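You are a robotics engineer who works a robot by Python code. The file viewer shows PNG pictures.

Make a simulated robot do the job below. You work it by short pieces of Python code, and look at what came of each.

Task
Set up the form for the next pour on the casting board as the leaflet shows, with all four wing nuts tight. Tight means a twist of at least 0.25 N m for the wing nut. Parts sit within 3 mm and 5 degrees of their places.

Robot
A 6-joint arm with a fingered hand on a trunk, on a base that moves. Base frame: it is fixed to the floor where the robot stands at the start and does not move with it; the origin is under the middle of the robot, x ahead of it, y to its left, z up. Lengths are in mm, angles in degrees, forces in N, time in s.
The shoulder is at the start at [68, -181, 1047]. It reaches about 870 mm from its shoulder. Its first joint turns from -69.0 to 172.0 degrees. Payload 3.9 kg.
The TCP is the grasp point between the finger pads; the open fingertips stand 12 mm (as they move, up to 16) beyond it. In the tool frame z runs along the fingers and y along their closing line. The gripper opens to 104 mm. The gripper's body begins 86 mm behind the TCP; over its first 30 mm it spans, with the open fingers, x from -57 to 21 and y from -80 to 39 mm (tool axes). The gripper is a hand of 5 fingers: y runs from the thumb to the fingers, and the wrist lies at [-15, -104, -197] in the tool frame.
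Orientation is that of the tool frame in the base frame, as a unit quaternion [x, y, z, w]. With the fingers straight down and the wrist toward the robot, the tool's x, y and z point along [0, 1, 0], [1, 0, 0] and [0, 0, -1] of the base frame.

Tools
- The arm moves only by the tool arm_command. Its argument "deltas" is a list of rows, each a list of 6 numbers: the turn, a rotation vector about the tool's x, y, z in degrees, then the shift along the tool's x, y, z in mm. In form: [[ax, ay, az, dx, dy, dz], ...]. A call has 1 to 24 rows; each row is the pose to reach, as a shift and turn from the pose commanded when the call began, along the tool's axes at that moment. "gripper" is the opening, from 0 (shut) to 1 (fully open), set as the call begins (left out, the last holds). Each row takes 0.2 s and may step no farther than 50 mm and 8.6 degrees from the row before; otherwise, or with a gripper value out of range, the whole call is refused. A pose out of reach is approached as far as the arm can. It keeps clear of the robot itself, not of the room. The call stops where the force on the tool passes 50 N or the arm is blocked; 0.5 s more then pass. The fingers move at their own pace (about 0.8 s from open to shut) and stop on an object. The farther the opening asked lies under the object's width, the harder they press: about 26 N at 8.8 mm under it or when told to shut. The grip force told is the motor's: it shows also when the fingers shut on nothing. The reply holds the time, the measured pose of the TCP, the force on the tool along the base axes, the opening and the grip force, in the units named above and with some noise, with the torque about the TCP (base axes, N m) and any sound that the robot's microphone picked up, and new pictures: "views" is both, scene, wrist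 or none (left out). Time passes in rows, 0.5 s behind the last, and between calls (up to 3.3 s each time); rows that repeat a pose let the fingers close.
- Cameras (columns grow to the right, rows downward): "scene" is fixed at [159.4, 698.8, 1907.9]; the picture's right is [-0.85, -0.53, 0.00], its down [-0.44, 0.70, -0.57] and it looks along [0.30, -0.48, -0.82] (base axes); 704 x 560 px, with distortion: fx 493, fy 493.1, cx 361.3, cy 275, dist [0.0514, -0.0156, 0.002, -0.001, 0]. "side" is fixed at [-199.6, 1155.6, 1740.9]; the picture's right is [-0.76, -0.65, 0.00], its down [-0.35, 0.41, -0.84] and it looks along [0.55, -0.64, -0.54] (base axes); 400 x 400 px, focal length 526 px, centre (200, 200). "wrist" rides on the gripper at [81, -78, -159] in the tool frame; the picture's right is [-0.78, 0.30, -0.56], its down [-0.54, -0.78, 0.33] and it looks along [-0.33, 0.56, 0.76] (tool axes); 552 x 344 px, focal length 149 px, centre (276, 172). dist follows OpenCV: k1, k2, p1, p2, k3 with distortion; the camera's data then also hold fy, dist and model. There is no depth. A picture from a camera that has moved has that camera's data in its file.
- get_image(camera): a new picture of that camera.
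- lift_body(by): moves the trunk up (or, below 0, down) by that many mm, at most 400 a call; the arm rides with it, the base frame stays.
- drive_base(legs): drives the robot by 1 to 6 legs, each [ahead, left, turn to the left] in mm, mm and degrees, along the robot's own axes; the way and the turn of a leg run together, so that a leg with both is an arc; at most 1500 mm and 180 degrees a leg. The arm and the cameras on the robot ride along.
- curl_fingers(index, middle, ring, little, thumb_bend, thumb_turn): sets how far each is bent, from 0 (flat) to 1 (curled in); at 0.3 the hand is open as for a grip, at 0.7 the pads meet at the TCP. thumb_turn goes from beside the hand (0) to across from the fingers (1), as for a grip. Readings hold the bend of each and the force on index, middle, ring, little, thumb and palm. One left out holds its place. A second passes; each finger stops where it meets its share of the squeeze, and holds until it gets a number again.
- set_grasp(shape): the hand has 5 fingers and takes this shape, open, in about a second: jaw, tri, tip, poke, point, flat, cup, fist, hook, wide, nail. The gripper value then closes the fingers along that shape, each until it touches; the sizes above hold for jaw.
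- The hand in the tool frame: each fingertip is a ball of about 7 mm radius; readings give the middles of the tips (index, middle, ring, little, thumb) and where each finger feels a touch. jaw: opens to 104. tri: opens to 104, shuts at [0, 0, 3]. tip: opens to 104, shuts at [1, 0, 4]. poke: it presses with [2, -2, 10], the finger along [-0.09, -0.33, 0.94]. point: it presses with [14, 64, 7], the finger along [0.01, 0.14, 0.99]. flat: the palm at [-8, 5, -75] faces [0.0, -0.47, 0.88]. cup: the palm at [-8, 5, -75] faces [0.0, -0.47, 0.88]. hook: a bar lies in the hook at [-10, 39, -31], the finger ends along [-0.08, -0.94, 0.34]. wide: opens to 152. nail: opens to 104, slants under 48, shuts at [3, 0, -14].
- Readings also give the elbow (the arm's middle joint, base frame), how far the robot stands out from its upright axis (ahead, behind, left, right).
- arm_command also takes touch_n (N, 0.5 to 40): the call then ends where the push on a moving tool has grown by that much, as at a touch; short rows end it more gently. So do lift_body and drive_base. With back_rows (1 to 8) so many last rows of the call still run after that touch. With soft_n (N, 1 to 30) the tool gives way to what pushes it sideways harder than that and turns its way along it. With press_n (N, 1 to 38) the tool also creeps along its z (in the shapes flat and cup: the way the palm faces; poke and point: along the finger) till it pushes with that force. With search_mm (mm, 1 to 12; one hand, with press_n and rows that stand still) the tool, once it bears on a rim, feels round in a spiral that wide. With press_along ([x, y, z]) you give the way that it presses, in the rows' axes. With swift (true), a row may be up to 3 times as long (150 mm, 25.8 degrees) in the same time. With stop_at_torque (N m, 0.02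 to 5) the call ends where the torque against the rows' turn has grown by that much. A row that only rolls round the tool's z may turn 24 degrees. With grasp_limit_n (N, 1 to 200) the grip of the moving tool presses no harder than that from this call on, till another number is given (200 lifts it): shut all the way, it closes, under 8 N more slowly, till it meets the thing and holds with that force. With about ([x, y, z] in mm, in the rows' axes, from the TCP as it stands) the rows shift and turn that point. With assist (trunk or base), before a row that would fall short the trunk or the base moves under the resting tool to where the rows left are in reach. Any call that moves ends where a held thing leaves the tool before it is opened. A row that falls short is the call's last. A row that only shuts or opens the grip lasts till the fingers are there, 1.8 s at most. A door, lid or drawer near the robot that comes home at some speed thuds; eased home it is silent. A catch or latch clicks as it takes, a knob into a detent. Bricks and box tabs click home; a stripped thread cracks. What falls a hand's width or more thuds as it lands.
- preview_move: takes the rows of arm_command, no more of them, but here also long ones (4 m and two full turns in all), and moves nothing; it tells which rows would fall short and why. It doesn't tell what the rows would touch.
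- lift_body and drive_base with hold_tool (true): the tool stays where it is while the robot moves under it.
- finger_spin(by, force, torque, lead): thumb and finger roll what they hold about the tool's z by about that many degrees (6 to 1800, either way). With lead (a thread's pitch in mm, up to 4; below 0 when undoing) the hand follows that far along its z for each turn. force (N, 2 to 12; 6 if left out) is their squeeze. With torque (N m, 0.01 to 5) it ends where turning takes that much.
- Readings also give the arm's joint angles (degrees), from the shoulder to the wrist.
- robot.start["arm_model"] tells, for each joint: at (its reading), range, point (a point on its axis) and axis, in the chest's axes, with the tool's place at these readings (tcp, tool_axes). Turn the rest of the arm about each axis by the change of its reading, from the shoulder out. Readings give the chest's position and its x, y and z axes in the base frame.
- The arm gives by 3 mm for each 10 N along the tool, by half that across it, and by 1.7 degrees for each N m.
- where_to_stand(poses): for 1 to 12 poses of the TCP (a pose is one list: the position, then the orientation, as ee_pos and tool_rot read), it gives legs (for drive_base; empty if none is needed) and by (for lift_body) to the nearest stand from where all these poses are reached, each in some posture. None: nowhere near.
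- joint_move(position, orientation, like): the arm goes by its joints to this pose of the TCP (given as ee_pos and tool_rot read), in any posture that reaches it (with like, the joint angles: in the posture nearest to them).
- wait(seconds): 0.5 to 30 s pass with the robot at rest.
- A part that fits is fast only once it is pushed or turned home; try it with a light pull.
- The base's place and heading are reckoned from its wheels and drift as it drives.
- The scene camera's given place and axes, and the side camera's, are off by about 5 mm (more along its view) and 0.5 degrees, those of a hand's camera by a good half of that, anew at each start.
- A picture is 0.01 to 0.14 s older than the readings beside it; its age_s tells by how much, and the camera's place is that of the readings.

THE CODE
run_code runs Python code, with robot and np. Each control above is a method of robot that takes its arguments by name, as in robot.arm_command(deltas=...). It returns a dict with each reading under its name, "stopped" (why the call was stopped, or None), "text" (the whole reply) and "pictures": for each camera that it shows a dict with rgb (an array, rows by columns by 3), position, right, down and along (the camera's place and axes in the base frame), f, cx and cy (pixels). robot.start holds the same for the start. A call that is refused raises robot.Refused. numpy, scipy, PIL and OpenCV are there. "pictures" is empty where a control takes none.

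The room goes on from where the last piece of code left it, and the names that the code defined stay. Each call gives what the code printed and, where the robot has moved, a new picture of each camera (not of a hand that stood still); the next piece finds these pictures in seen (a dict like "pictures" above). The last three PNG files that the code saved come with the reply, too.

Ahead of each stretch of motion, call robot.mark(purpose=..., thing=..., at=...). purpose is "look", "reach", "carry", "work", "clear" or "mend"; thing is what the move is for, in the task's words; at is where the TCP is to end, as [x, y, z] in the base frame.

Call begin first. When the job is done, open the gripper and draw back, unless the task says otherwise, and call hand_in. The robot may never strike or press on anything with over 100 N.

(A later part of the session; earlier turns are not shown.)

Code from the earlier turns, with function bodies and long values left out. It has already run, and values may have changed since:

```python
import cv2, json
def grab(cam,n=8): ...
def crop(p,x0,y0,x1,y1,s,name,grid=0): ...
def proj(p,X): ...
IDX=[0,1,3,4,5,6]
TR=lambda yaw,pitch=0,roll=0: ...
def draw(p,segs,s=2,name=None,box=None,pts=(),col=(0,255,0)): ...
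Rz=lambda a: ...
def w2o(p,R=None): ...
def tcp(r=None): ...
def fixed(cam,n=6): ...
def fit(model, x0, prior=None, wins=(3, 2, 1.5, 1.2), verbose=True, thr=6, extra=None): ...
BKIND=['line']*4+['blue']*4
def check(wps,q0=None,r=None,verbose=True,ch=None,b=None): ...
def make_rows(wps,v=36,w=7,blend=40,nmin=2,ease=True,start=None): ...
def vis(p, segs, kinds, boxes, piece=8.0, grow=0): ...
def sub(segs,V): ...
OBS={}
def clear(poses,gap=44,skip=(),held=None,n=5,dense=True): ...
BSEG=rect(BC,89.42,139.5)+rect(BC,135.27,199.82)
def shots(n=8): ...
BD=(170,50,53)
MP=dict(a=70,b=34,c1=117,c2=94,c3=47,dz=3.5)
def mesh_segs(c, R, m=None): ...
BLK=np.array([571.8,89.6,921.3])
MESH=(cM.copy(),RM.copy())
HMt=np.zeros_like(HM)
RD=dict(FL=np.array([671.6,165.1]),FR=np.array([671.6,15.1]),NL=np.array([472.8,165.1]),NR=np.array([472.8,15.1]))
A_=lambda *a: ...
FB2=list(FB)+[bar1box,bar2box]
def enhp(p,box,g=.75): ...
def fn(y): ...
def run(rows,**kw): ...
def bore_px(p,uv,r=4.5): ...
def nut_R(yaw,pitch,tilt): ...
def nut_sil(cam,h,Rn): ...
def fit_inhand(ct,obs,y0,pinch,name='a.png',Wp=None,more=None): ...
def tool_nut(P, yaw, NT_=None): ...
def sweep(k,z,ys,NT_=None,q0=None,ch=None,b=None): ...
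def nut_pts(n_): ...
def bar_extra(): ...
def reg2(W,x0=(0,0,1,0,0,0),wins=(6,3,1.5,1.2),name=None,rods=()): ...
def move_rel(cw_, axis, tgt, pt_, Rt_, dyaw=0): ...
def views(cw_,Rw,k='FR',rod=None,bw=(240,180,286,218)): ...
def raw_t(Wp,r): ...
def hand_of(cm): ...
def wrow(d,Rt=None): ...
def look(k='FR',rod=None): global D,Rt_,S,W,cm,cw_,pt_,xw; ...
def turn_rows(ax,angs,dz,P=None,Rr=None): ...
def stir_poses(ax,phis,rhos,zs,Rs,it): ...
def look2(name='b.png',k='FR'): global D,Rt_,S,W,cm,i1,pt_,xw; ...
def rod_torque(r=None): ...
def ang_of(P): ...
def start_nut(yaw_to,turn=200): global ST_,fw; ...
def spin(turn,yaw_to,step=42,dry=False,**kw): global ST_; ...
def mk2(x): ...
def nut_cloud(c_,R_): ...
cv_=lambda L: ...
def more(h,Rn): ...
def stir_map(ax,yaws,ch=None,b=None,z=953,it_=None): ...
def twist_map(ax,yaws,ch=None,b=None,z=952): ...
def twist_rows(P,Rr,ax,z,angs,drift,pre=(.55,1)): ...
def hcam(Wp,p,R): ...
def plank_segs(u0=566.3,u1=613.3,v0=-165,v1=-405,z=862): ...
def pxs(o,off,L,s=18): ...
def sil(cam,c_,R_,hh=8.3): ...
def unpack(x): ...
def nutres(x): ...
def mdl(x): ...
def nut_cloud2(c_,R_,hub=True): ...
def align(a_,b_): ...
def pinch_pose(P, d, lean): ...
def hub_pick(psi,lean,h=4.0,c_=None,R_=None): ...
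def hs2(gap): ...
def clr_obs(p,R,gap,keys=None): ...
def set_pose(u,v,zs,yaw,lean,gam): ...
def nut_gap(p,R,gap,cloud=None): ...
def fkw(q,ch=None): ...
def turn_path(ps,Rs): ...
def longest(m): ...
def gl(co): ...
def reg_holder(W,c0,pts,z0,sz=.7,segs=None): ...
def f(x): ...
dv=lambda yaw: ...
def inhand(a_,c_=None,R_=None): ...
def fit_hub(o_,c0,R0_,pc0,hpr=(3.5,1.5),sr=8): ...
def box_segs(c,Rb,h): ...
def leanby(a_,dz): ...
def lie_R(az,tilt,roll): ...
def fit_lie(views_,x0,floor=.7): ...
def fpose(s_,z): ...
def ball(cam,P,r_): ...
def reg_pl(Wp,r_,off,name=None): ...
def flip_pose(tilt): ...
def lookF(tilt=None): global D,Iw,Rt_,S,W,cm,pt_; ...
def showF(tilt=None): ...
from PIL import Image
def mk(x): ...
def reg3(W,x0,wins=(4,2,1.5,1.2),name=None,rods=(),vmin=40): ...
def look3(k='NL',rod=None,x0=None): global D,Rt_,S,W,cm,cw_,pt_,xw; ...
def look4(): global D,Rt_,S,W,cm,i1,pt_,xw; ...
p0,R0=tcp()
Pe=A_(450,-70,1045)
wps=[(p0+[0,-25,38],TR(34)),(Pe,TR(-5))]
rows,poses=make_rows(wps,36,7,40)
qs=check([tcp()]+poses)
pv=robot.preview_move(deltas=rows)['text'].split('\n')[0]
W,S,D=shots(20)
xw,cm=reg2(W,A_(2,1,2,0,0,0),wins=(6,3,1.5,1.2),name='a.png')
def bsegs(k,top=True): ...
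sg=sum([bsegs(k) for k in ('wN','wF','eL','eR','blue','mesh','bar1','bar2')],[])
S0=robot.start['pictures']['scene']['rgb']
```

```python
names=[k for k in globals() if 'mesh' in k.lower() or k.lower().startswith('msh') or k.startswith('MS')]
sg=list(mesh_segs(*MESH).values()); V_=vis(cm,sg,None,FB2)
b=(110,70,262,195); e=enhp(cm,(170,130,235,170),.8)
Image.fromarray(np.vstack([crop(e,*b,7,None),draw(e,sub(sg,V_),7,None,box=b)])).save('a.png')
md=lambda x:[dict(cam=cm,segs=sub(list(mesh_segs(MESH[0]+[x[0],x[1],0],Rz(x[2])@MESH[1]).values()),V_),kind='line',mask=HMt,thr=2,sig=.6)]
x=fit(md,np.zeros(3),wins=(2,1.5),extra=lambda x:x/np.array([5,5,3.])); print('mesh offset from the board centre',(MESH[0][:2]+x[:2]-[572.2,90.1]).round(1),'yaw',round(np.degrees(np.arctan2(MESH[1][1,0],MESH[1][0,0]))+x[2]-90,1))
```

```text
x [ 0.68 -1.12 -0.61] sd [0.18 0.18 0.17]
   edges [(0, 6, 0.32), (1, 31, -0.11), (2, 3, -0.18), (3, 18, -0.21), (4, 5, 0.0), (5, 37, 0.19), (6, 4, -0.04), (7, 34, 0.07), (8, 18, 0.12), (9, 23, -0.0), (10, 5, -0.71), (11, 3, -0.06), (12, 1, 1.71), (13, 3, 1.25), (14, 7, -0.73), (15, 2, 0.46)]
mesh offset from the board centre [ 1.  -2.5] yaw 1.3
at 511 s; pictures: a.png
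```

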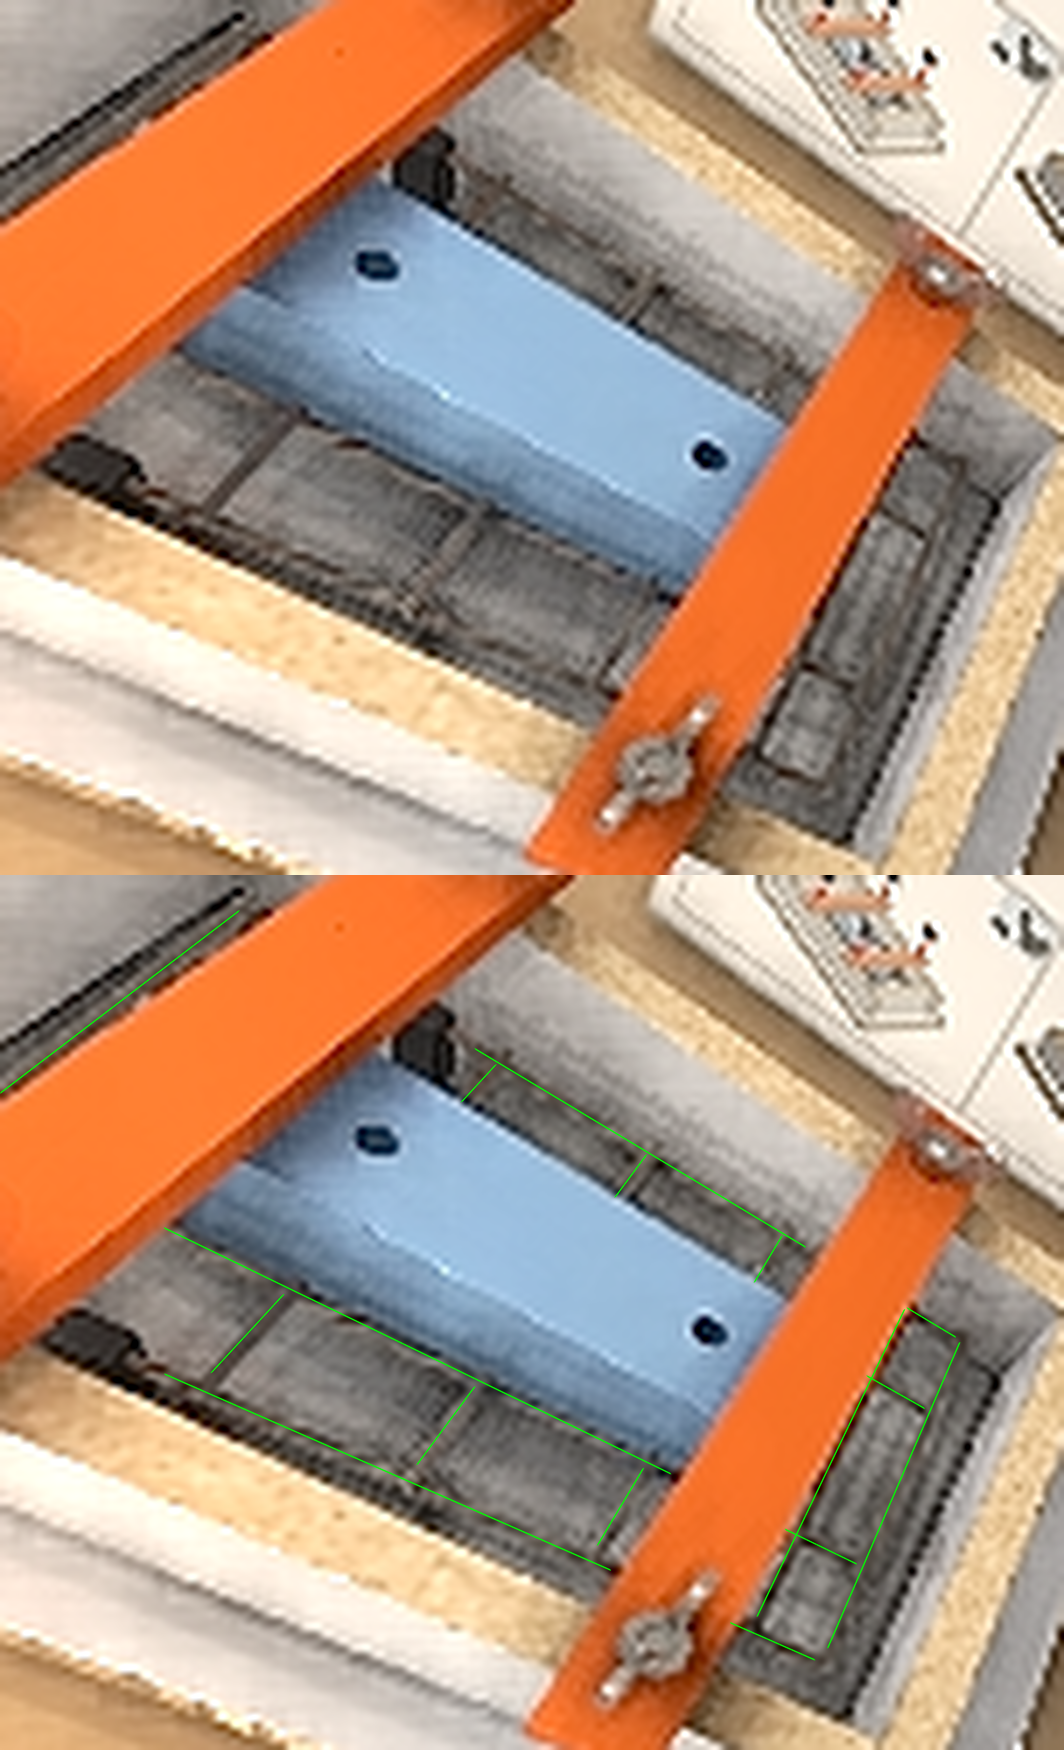

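```python
print(MP); print(BSEG,BKIND)
print(OBS['pin0'][0],OBS['pin1'][0],BLK,BD)
W=grab('wrist',60); S=fixed('scene',40); D=fixed('side',40)
```

```text
{'a': 70, 'b': 34, 'c1': 116.7, 'c2': 94, 'c3': 47, 'dz': 3.3}
[(array([661.62, 229.6 , 868.  ]), array([661.62, -49.4 , 868.  ])), (array([661.62, -49.4 , 868.  ]), array([482.78, -49.4 , 868.  ])), (array([482.78, -49.4 , 868.  ]), array([482.78, 229.6 , 868.  ])), (array([482.78, 229.6 , 868.  ]), array([661.62, 229.6 , 868.  ])), (array([707.47, 289.92, 868.  ]), array([ 707.47, -109.72,  868.  ])), (array([ 707.47, -109.72,  868.  ]), array([ 436.93, -109.72,  868.  ])), (array([ 436.93, -109.72,  868.  ]), array([436.93, 289.92, 868.  ])), (array([436.93, 289.92, 868.  ]), array([707.47, 289.92, 868.  ]))] ['line', 'line', 'line', 'line', 'blue', 'blue', 'blue', 'blue']
[572.2 135.1 878.5] [572.2  45.1 878.5] [571.8  89.6 921.3] (170, 50, 53)
at 511 s; pictures: none, as the robot has not moved
```

```python
xw,cm=reg2(W,xw,wins=(3,1.5,1.2))
def ortho(cam,z,U=(480,665),V=(-52,232),s=4):
    us=np.arange(U[1],U[0],-1/s); vs=np.arange(V[1],V[0],-1/s); UU,VV=np.meshgrid(us,vs,indexing='ij')
    uv=proj(cam,np.c_[UU.ravel(),VV.ravel(),np.full(UU.size,z)]).astype(np.float32)
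    return cv2.remap(cam['f32'],uv[:,0].reshape(UU.shape),uv[:,1].reshape(UU.shape),cv2.INTER_CUBIC),us,vs
def show_o(cam,z,s=3.2):
    im,us,vs=ortho(cam,z,s=s); o=(np.clip((im-20)/130,0,1)*255).astype(np.uint8)
    for v in (0,47,-47,94,-94,116.7,-116.7):
        x=int(round((vs[0]-90.1-v)*s))
        for u0 in (-82,-28,22,76): cv2.line(o,(x,int((us[0]-572.2-u0)*s)),(x,int((us[0]-572.2-u0-6)*s)),(0,255,0),1)
    for u in (70,34,-34,-70):
        y_=int(round((us[0]-572.2-u)*s))
        for v0 in (-130,-25,20,124): cv2.line(o,(int((vs[0]-90.1-v0)*s),y_),(int((vs[0]-90.1-v0-6)*s),y_),(0,255,255),1)
    return o
Image.fromarray(np.vstack([np.hstack([show_o(cm,895.6),show_o(S,895.6)]),np.hstack([show_o(D,895.6),show_o(cm,892.3)])])).save('a.png')
for nm,cam in (('wrist',cm),('scene',S),('side',D)):
    for v in (135.1,45.1):
        im,us,vs=ortho(cam,921.3,U=(562,582),V=(v-10,v+10)); g=im.mean(-1); w_=np.clip(np.percentile(g,70)*.8-g,0,None)
        print(nm,'hole',v,((w_.sum(1)@us)/w_.sum()-572.2).round(2),((w_.sum(0)@vs)/w_.sum()-v).round(2))
```

```text
reg [ 2.47 -0.84 -0.35  0.55  0.22  0.29]
wrist hole 135.1 -0.05 1.85
wrist hole 45.1 0.65 -1.57
scene hole 135.1 0.05 0.77
scene hole 45.1 0.95 -0.82
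code376:19: RuntimeWarning: invalid value encountered in scalar divide
  print(nm,'hole',v,((w_.sum(1)@us)/w_.sum()-572.2).round(2),((w_.sum(0)@vs)/w_.sum()-v).round(2))
side hole 135.1 nan nan
side hole 45.1 1.9 -2.04
at 511 s; pictures: a.png
```

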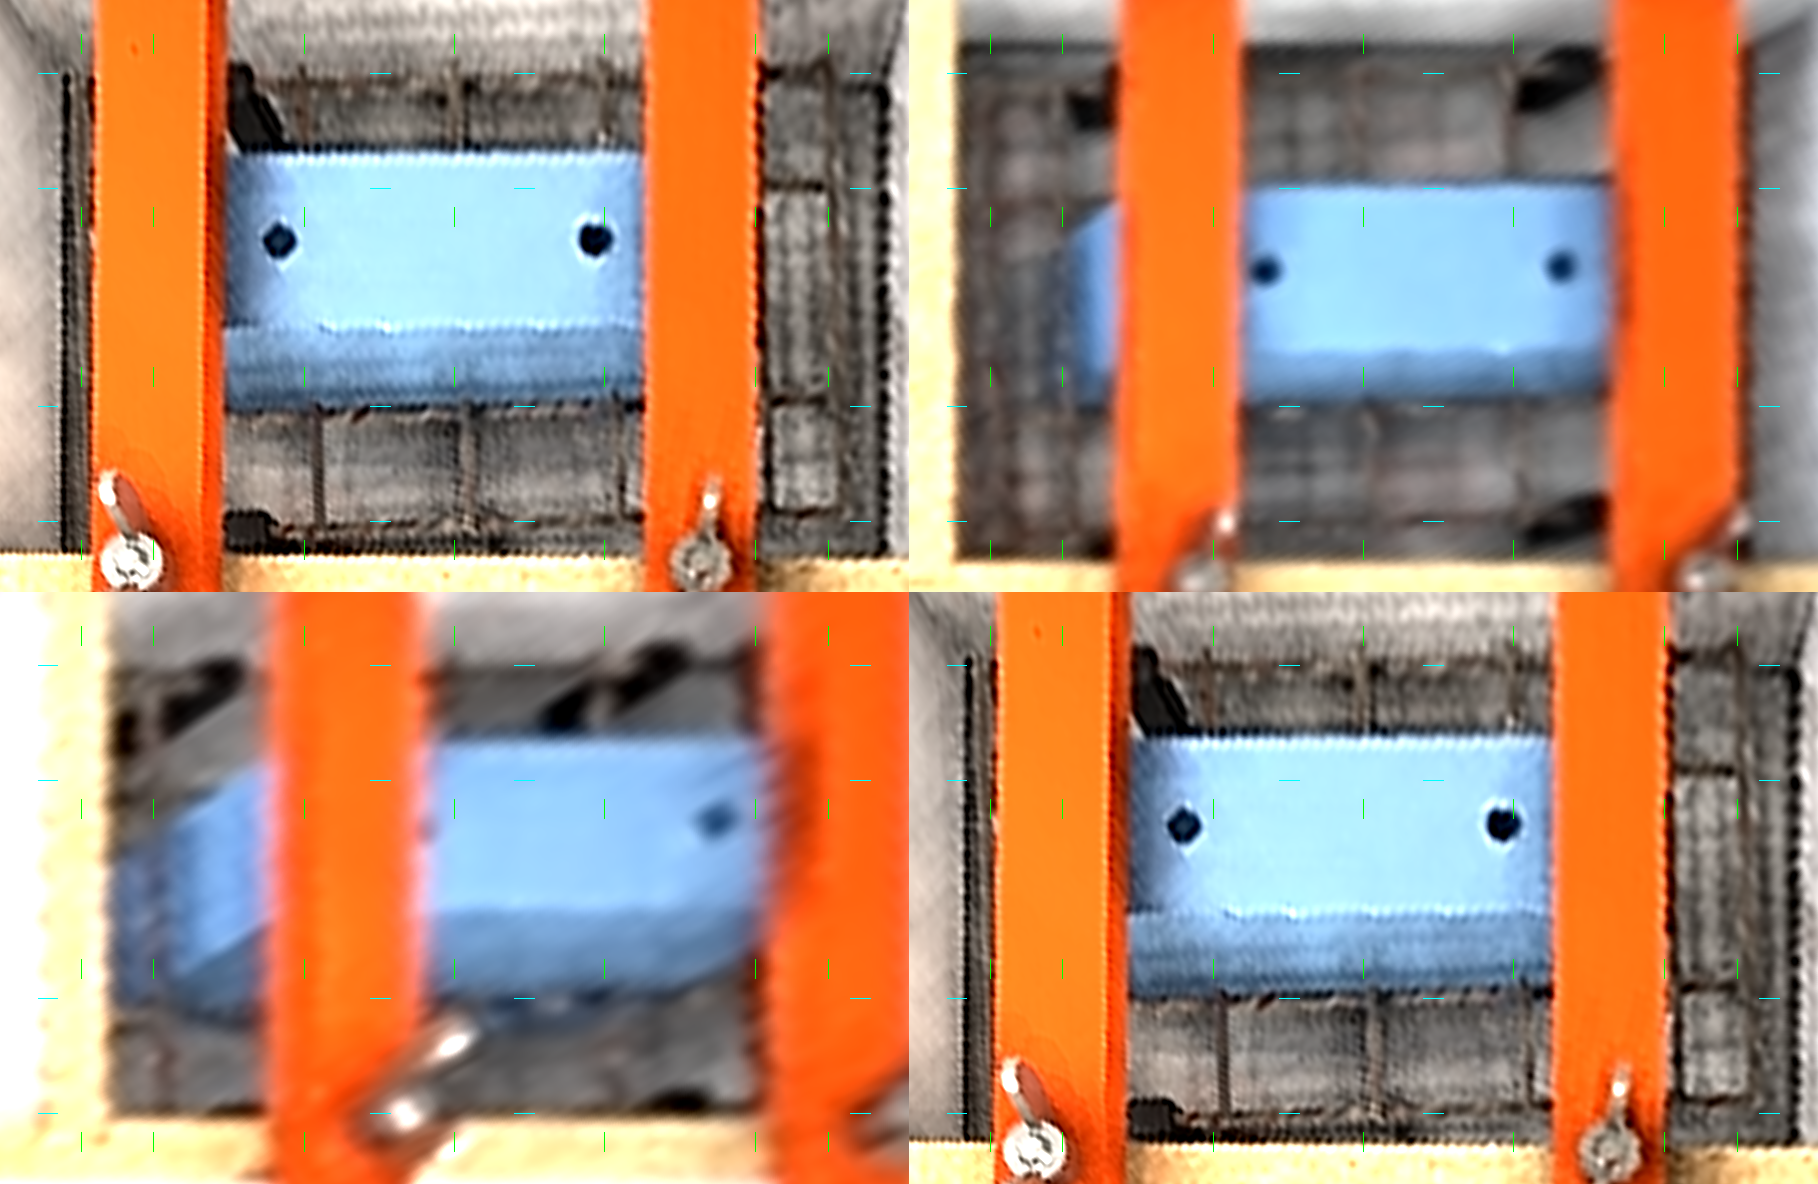

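```python
def wire_meas(cam,a_,b_,kind,half=6):
    a_,b_=np.array(a_),np.array(b_); d=(b_-a_)/np.linalg.norm(b_-a_); n=np.cross([0,0,1],d); off=np.arange(-half-3,half+3.01,.25)
    P=np.linspace(a_,b_,60)[:,None]+off[None,:,None]*n; uv=proj(cam,P.reshape(-1,3)).astype(np.float32)
    im=cv2.remap(cam['f32'],uv[:,0].reshape(60,-1),uv[:,1].reshape(60,-1),cv2.INTER_LINEAR).mean(0)
    s=(im[:,0]-im[:,2])/im.mean(1) if kind=='c' else -np.log(im.mean(1))
    return off,s,n
c0,R0=MESH[0]+[.4,-.6,0],Rz(2.1+90)
P_=lambda x,y_,z=0:c0+R0@[x,y_,z]
# local x = +V, local y = -U
WIRES={'s-n':(P_(-47,42,3.3),P_(-47,64,3.3)),'s0n':(P_(0,42,3.3),P_(0,64,3.3)),'s+n':(P_(47,42,3.3),P_(47,64,3.3)),
       's-f':(P_(-47,-50,3.3),P_(-47,-65,3.3)),'s0f':(P_(0,-50,3.3),P_(0,-65,3.3)),'s+f':(P_(47,-50,3.3),P_(47,-65,3.3)),
       'c1-':(P_(-116.7,-60,3.3),P_(-116.7,60,3.3)),'c1+':(P_(116.7,-60,3.3),P_(116.7,60,3.3)),'c2+':(P_(94,-60,3.3),P_(94,60,3.3)),'c2-':(P_(-94,-60,3.3),P_(-94,60,3.3)),
       'an':(P_(-40,70),P_(30,70)),'af':(P_(-40,-70),P_(30,-70))}
H=140; Wd=150; canvas=np.full((3*H+20,len(WIRES)*Wd,3),255,np.uint8)
for i,(nm,cam) in enumerate((('wrist',cm),('scene',S),('side',D))):
    for j,(k,(a_,b_)) in enumerate(WIRES.items()):
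        for kind,col in (('c',(220,0,0)),('l',(0,0,0))):
            off,s,n=wire_meas(cam,a_,b_,kind); s=(s-s.min())/(np.ptp(s)+1e-9)
            pts_=np.c_[j*Wd+Wd/2+off*7.5,i*H+H-s*(H-25)+10].astype(np.int32); cv2.polylines(canvas,[pts_],False,col,1,cv2.LINE_AA)
        for o_ in (-4,-2,0,2,4): cv2.line(canvas,(int(j*Wd+Wd/2+o_*7.5),i*H+25),(int(j*Wd+Wd/2+o_*7.5),i*H+H+10),(0,160,0) if o_==0 else (215,215,215),1)
        cv2.putText(canvas,nm[:2]+' '+k+' n=%.0f,%.0f'%(n[0],n[1]),(j*Wd+5,i*H+22),0,.4,(0,0,200),1)
Image.fromarray(canvas).save('a.png'); print(c0-[572.2,90.1,0])
```

```text
[  0.69  -2.02 892.3 ]
at 511 s; pictures: a.png
```

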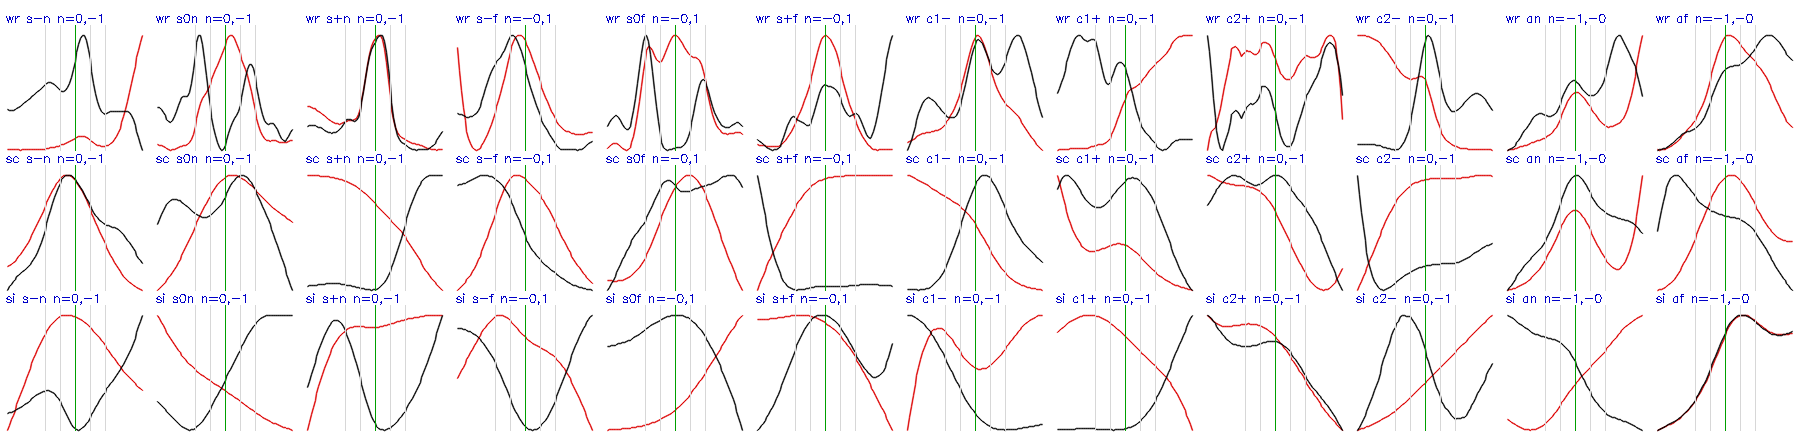

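```python
ims=[]; names=[k for k in ('S54','S55','S56','S57','S58','S60','S63','S64','S65','Sf','Sa','S') if k in globals()]
for k in names:
    c_=crop(globals()[k],290,235,400,345,4,None).copy(); cv2.putText(c_,k,(5,20),0,.7,(255,0,0),2); ims.append(c_)
while len(ims)%4: ims.append(ims[0]*0)
Image.fromarray(np.vstack([np.hstack(ims[i:i+4]) for i in range(0,len(ims),4)])).save('a.png')
row=[]
for cam in (cm,S):
    rr=[]
    for k in RD:
        u,v=RD[k]; im,us,vs=ortho(cam,941.8,U=(u-14,u+14),V=(v-14,v+14),s=14); o=np.clip(im*1.2,0,255).astype(np.uint8).copy()
        cv2.circle(o,(196,196),int(7.6*14),(0,255,0),1,cv2.LINE_AA); cv2.putText(o,k,(5,20),0,.7,(0,0,255),2); rr.append(o)
    row.append(np.hstack(rr))
Image.fromarray(np.vstack(row)).save('b.png')
```

```text
at 511 s; pictures: a.png, b.png
```

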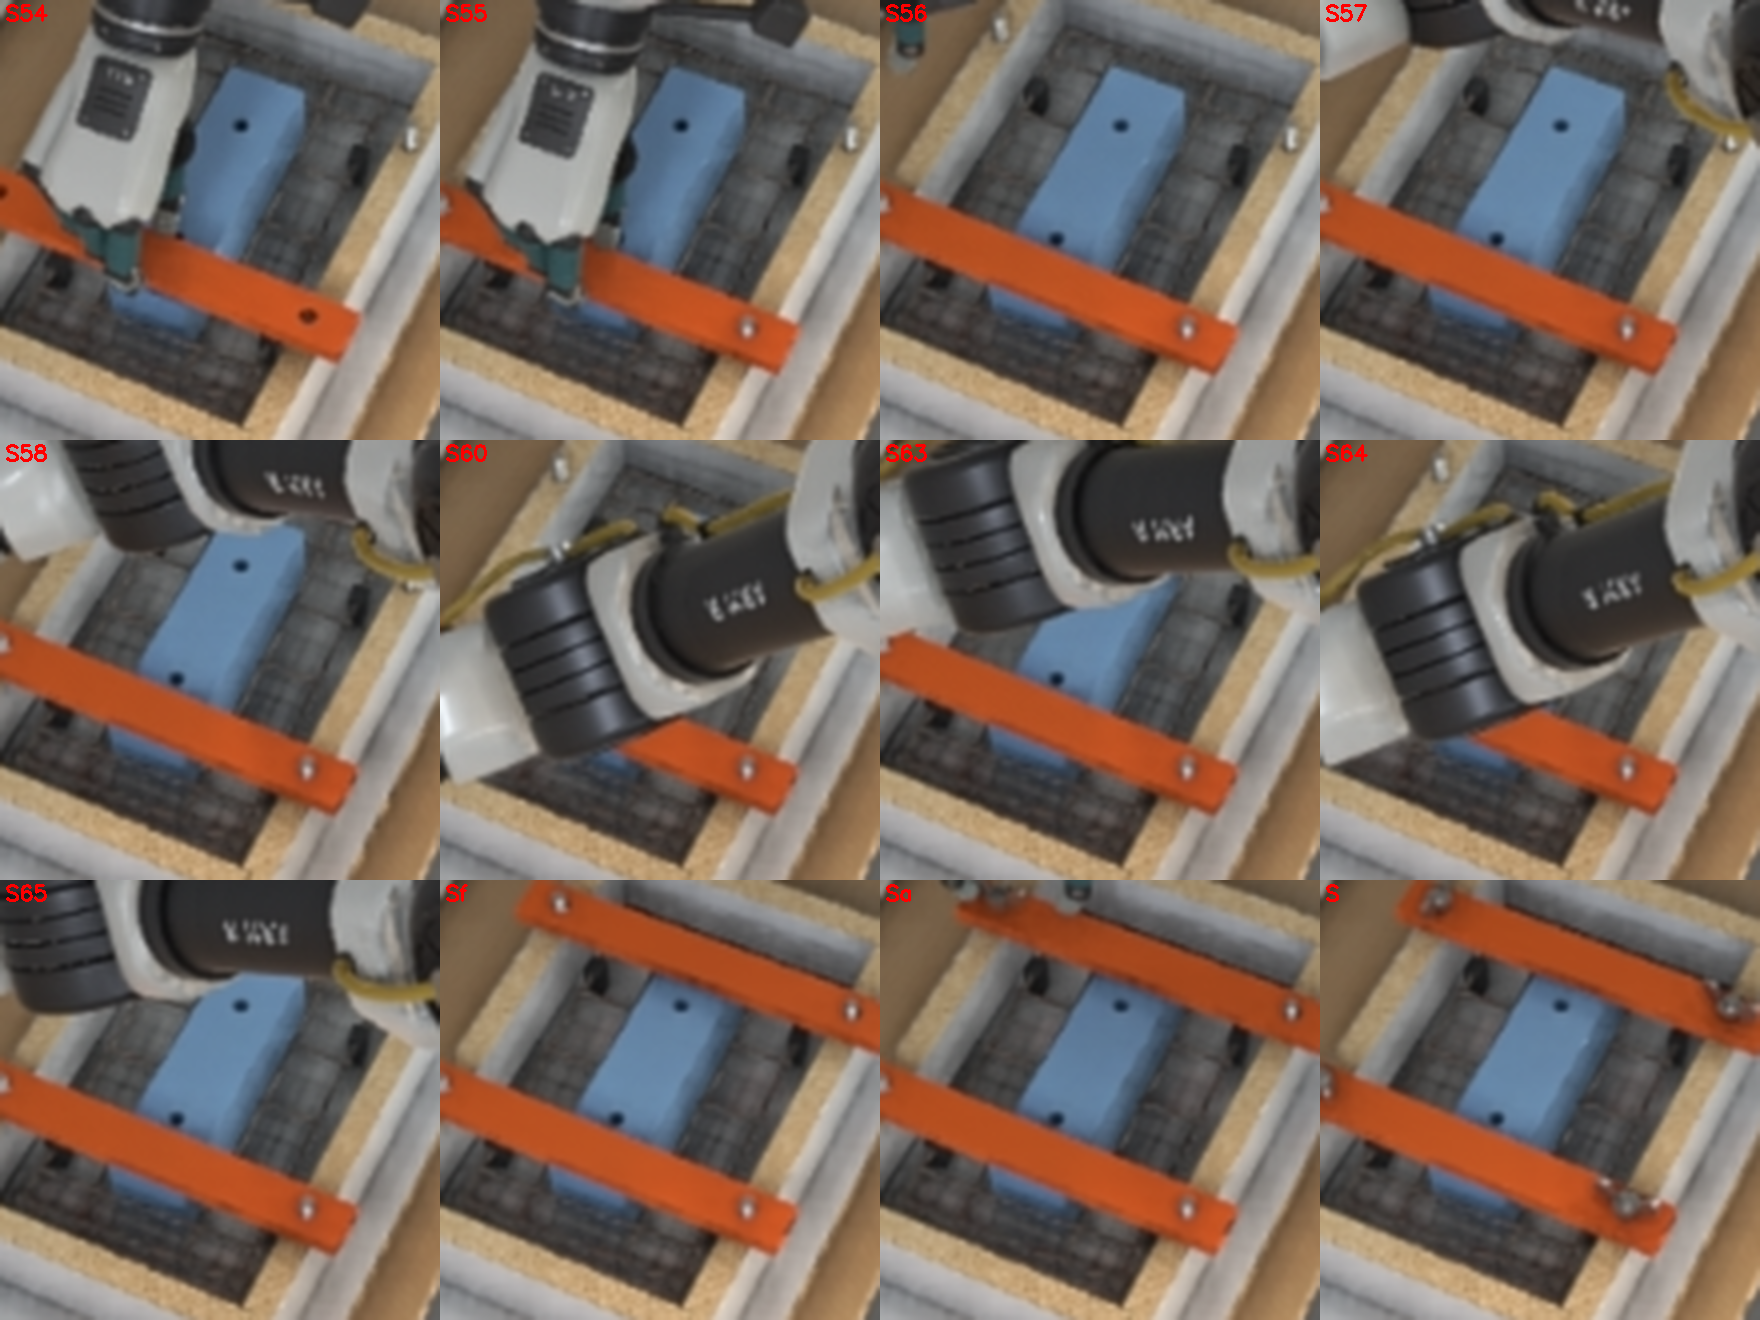

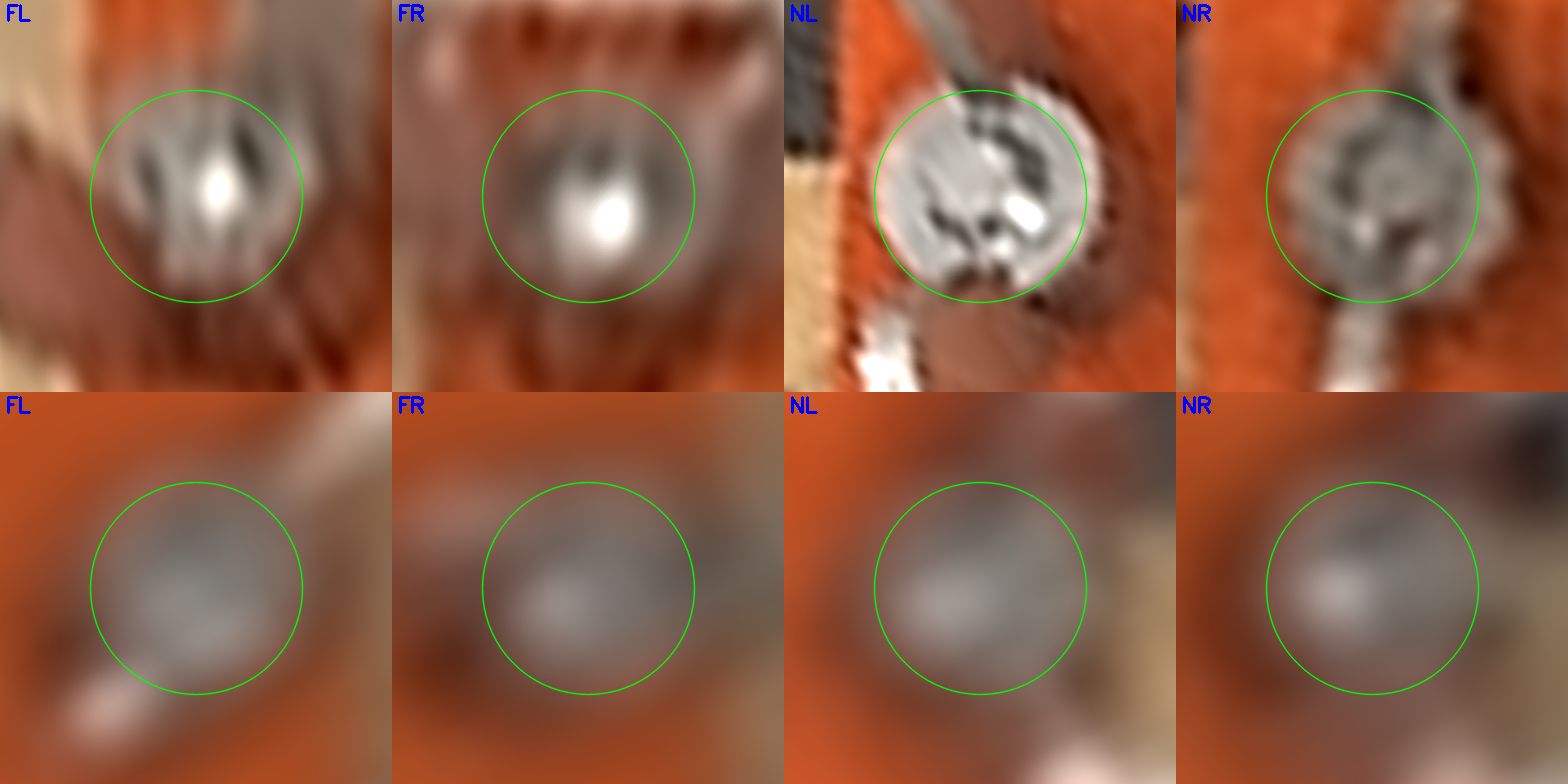

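Request:
hand_in()

```text
Handed in.
```

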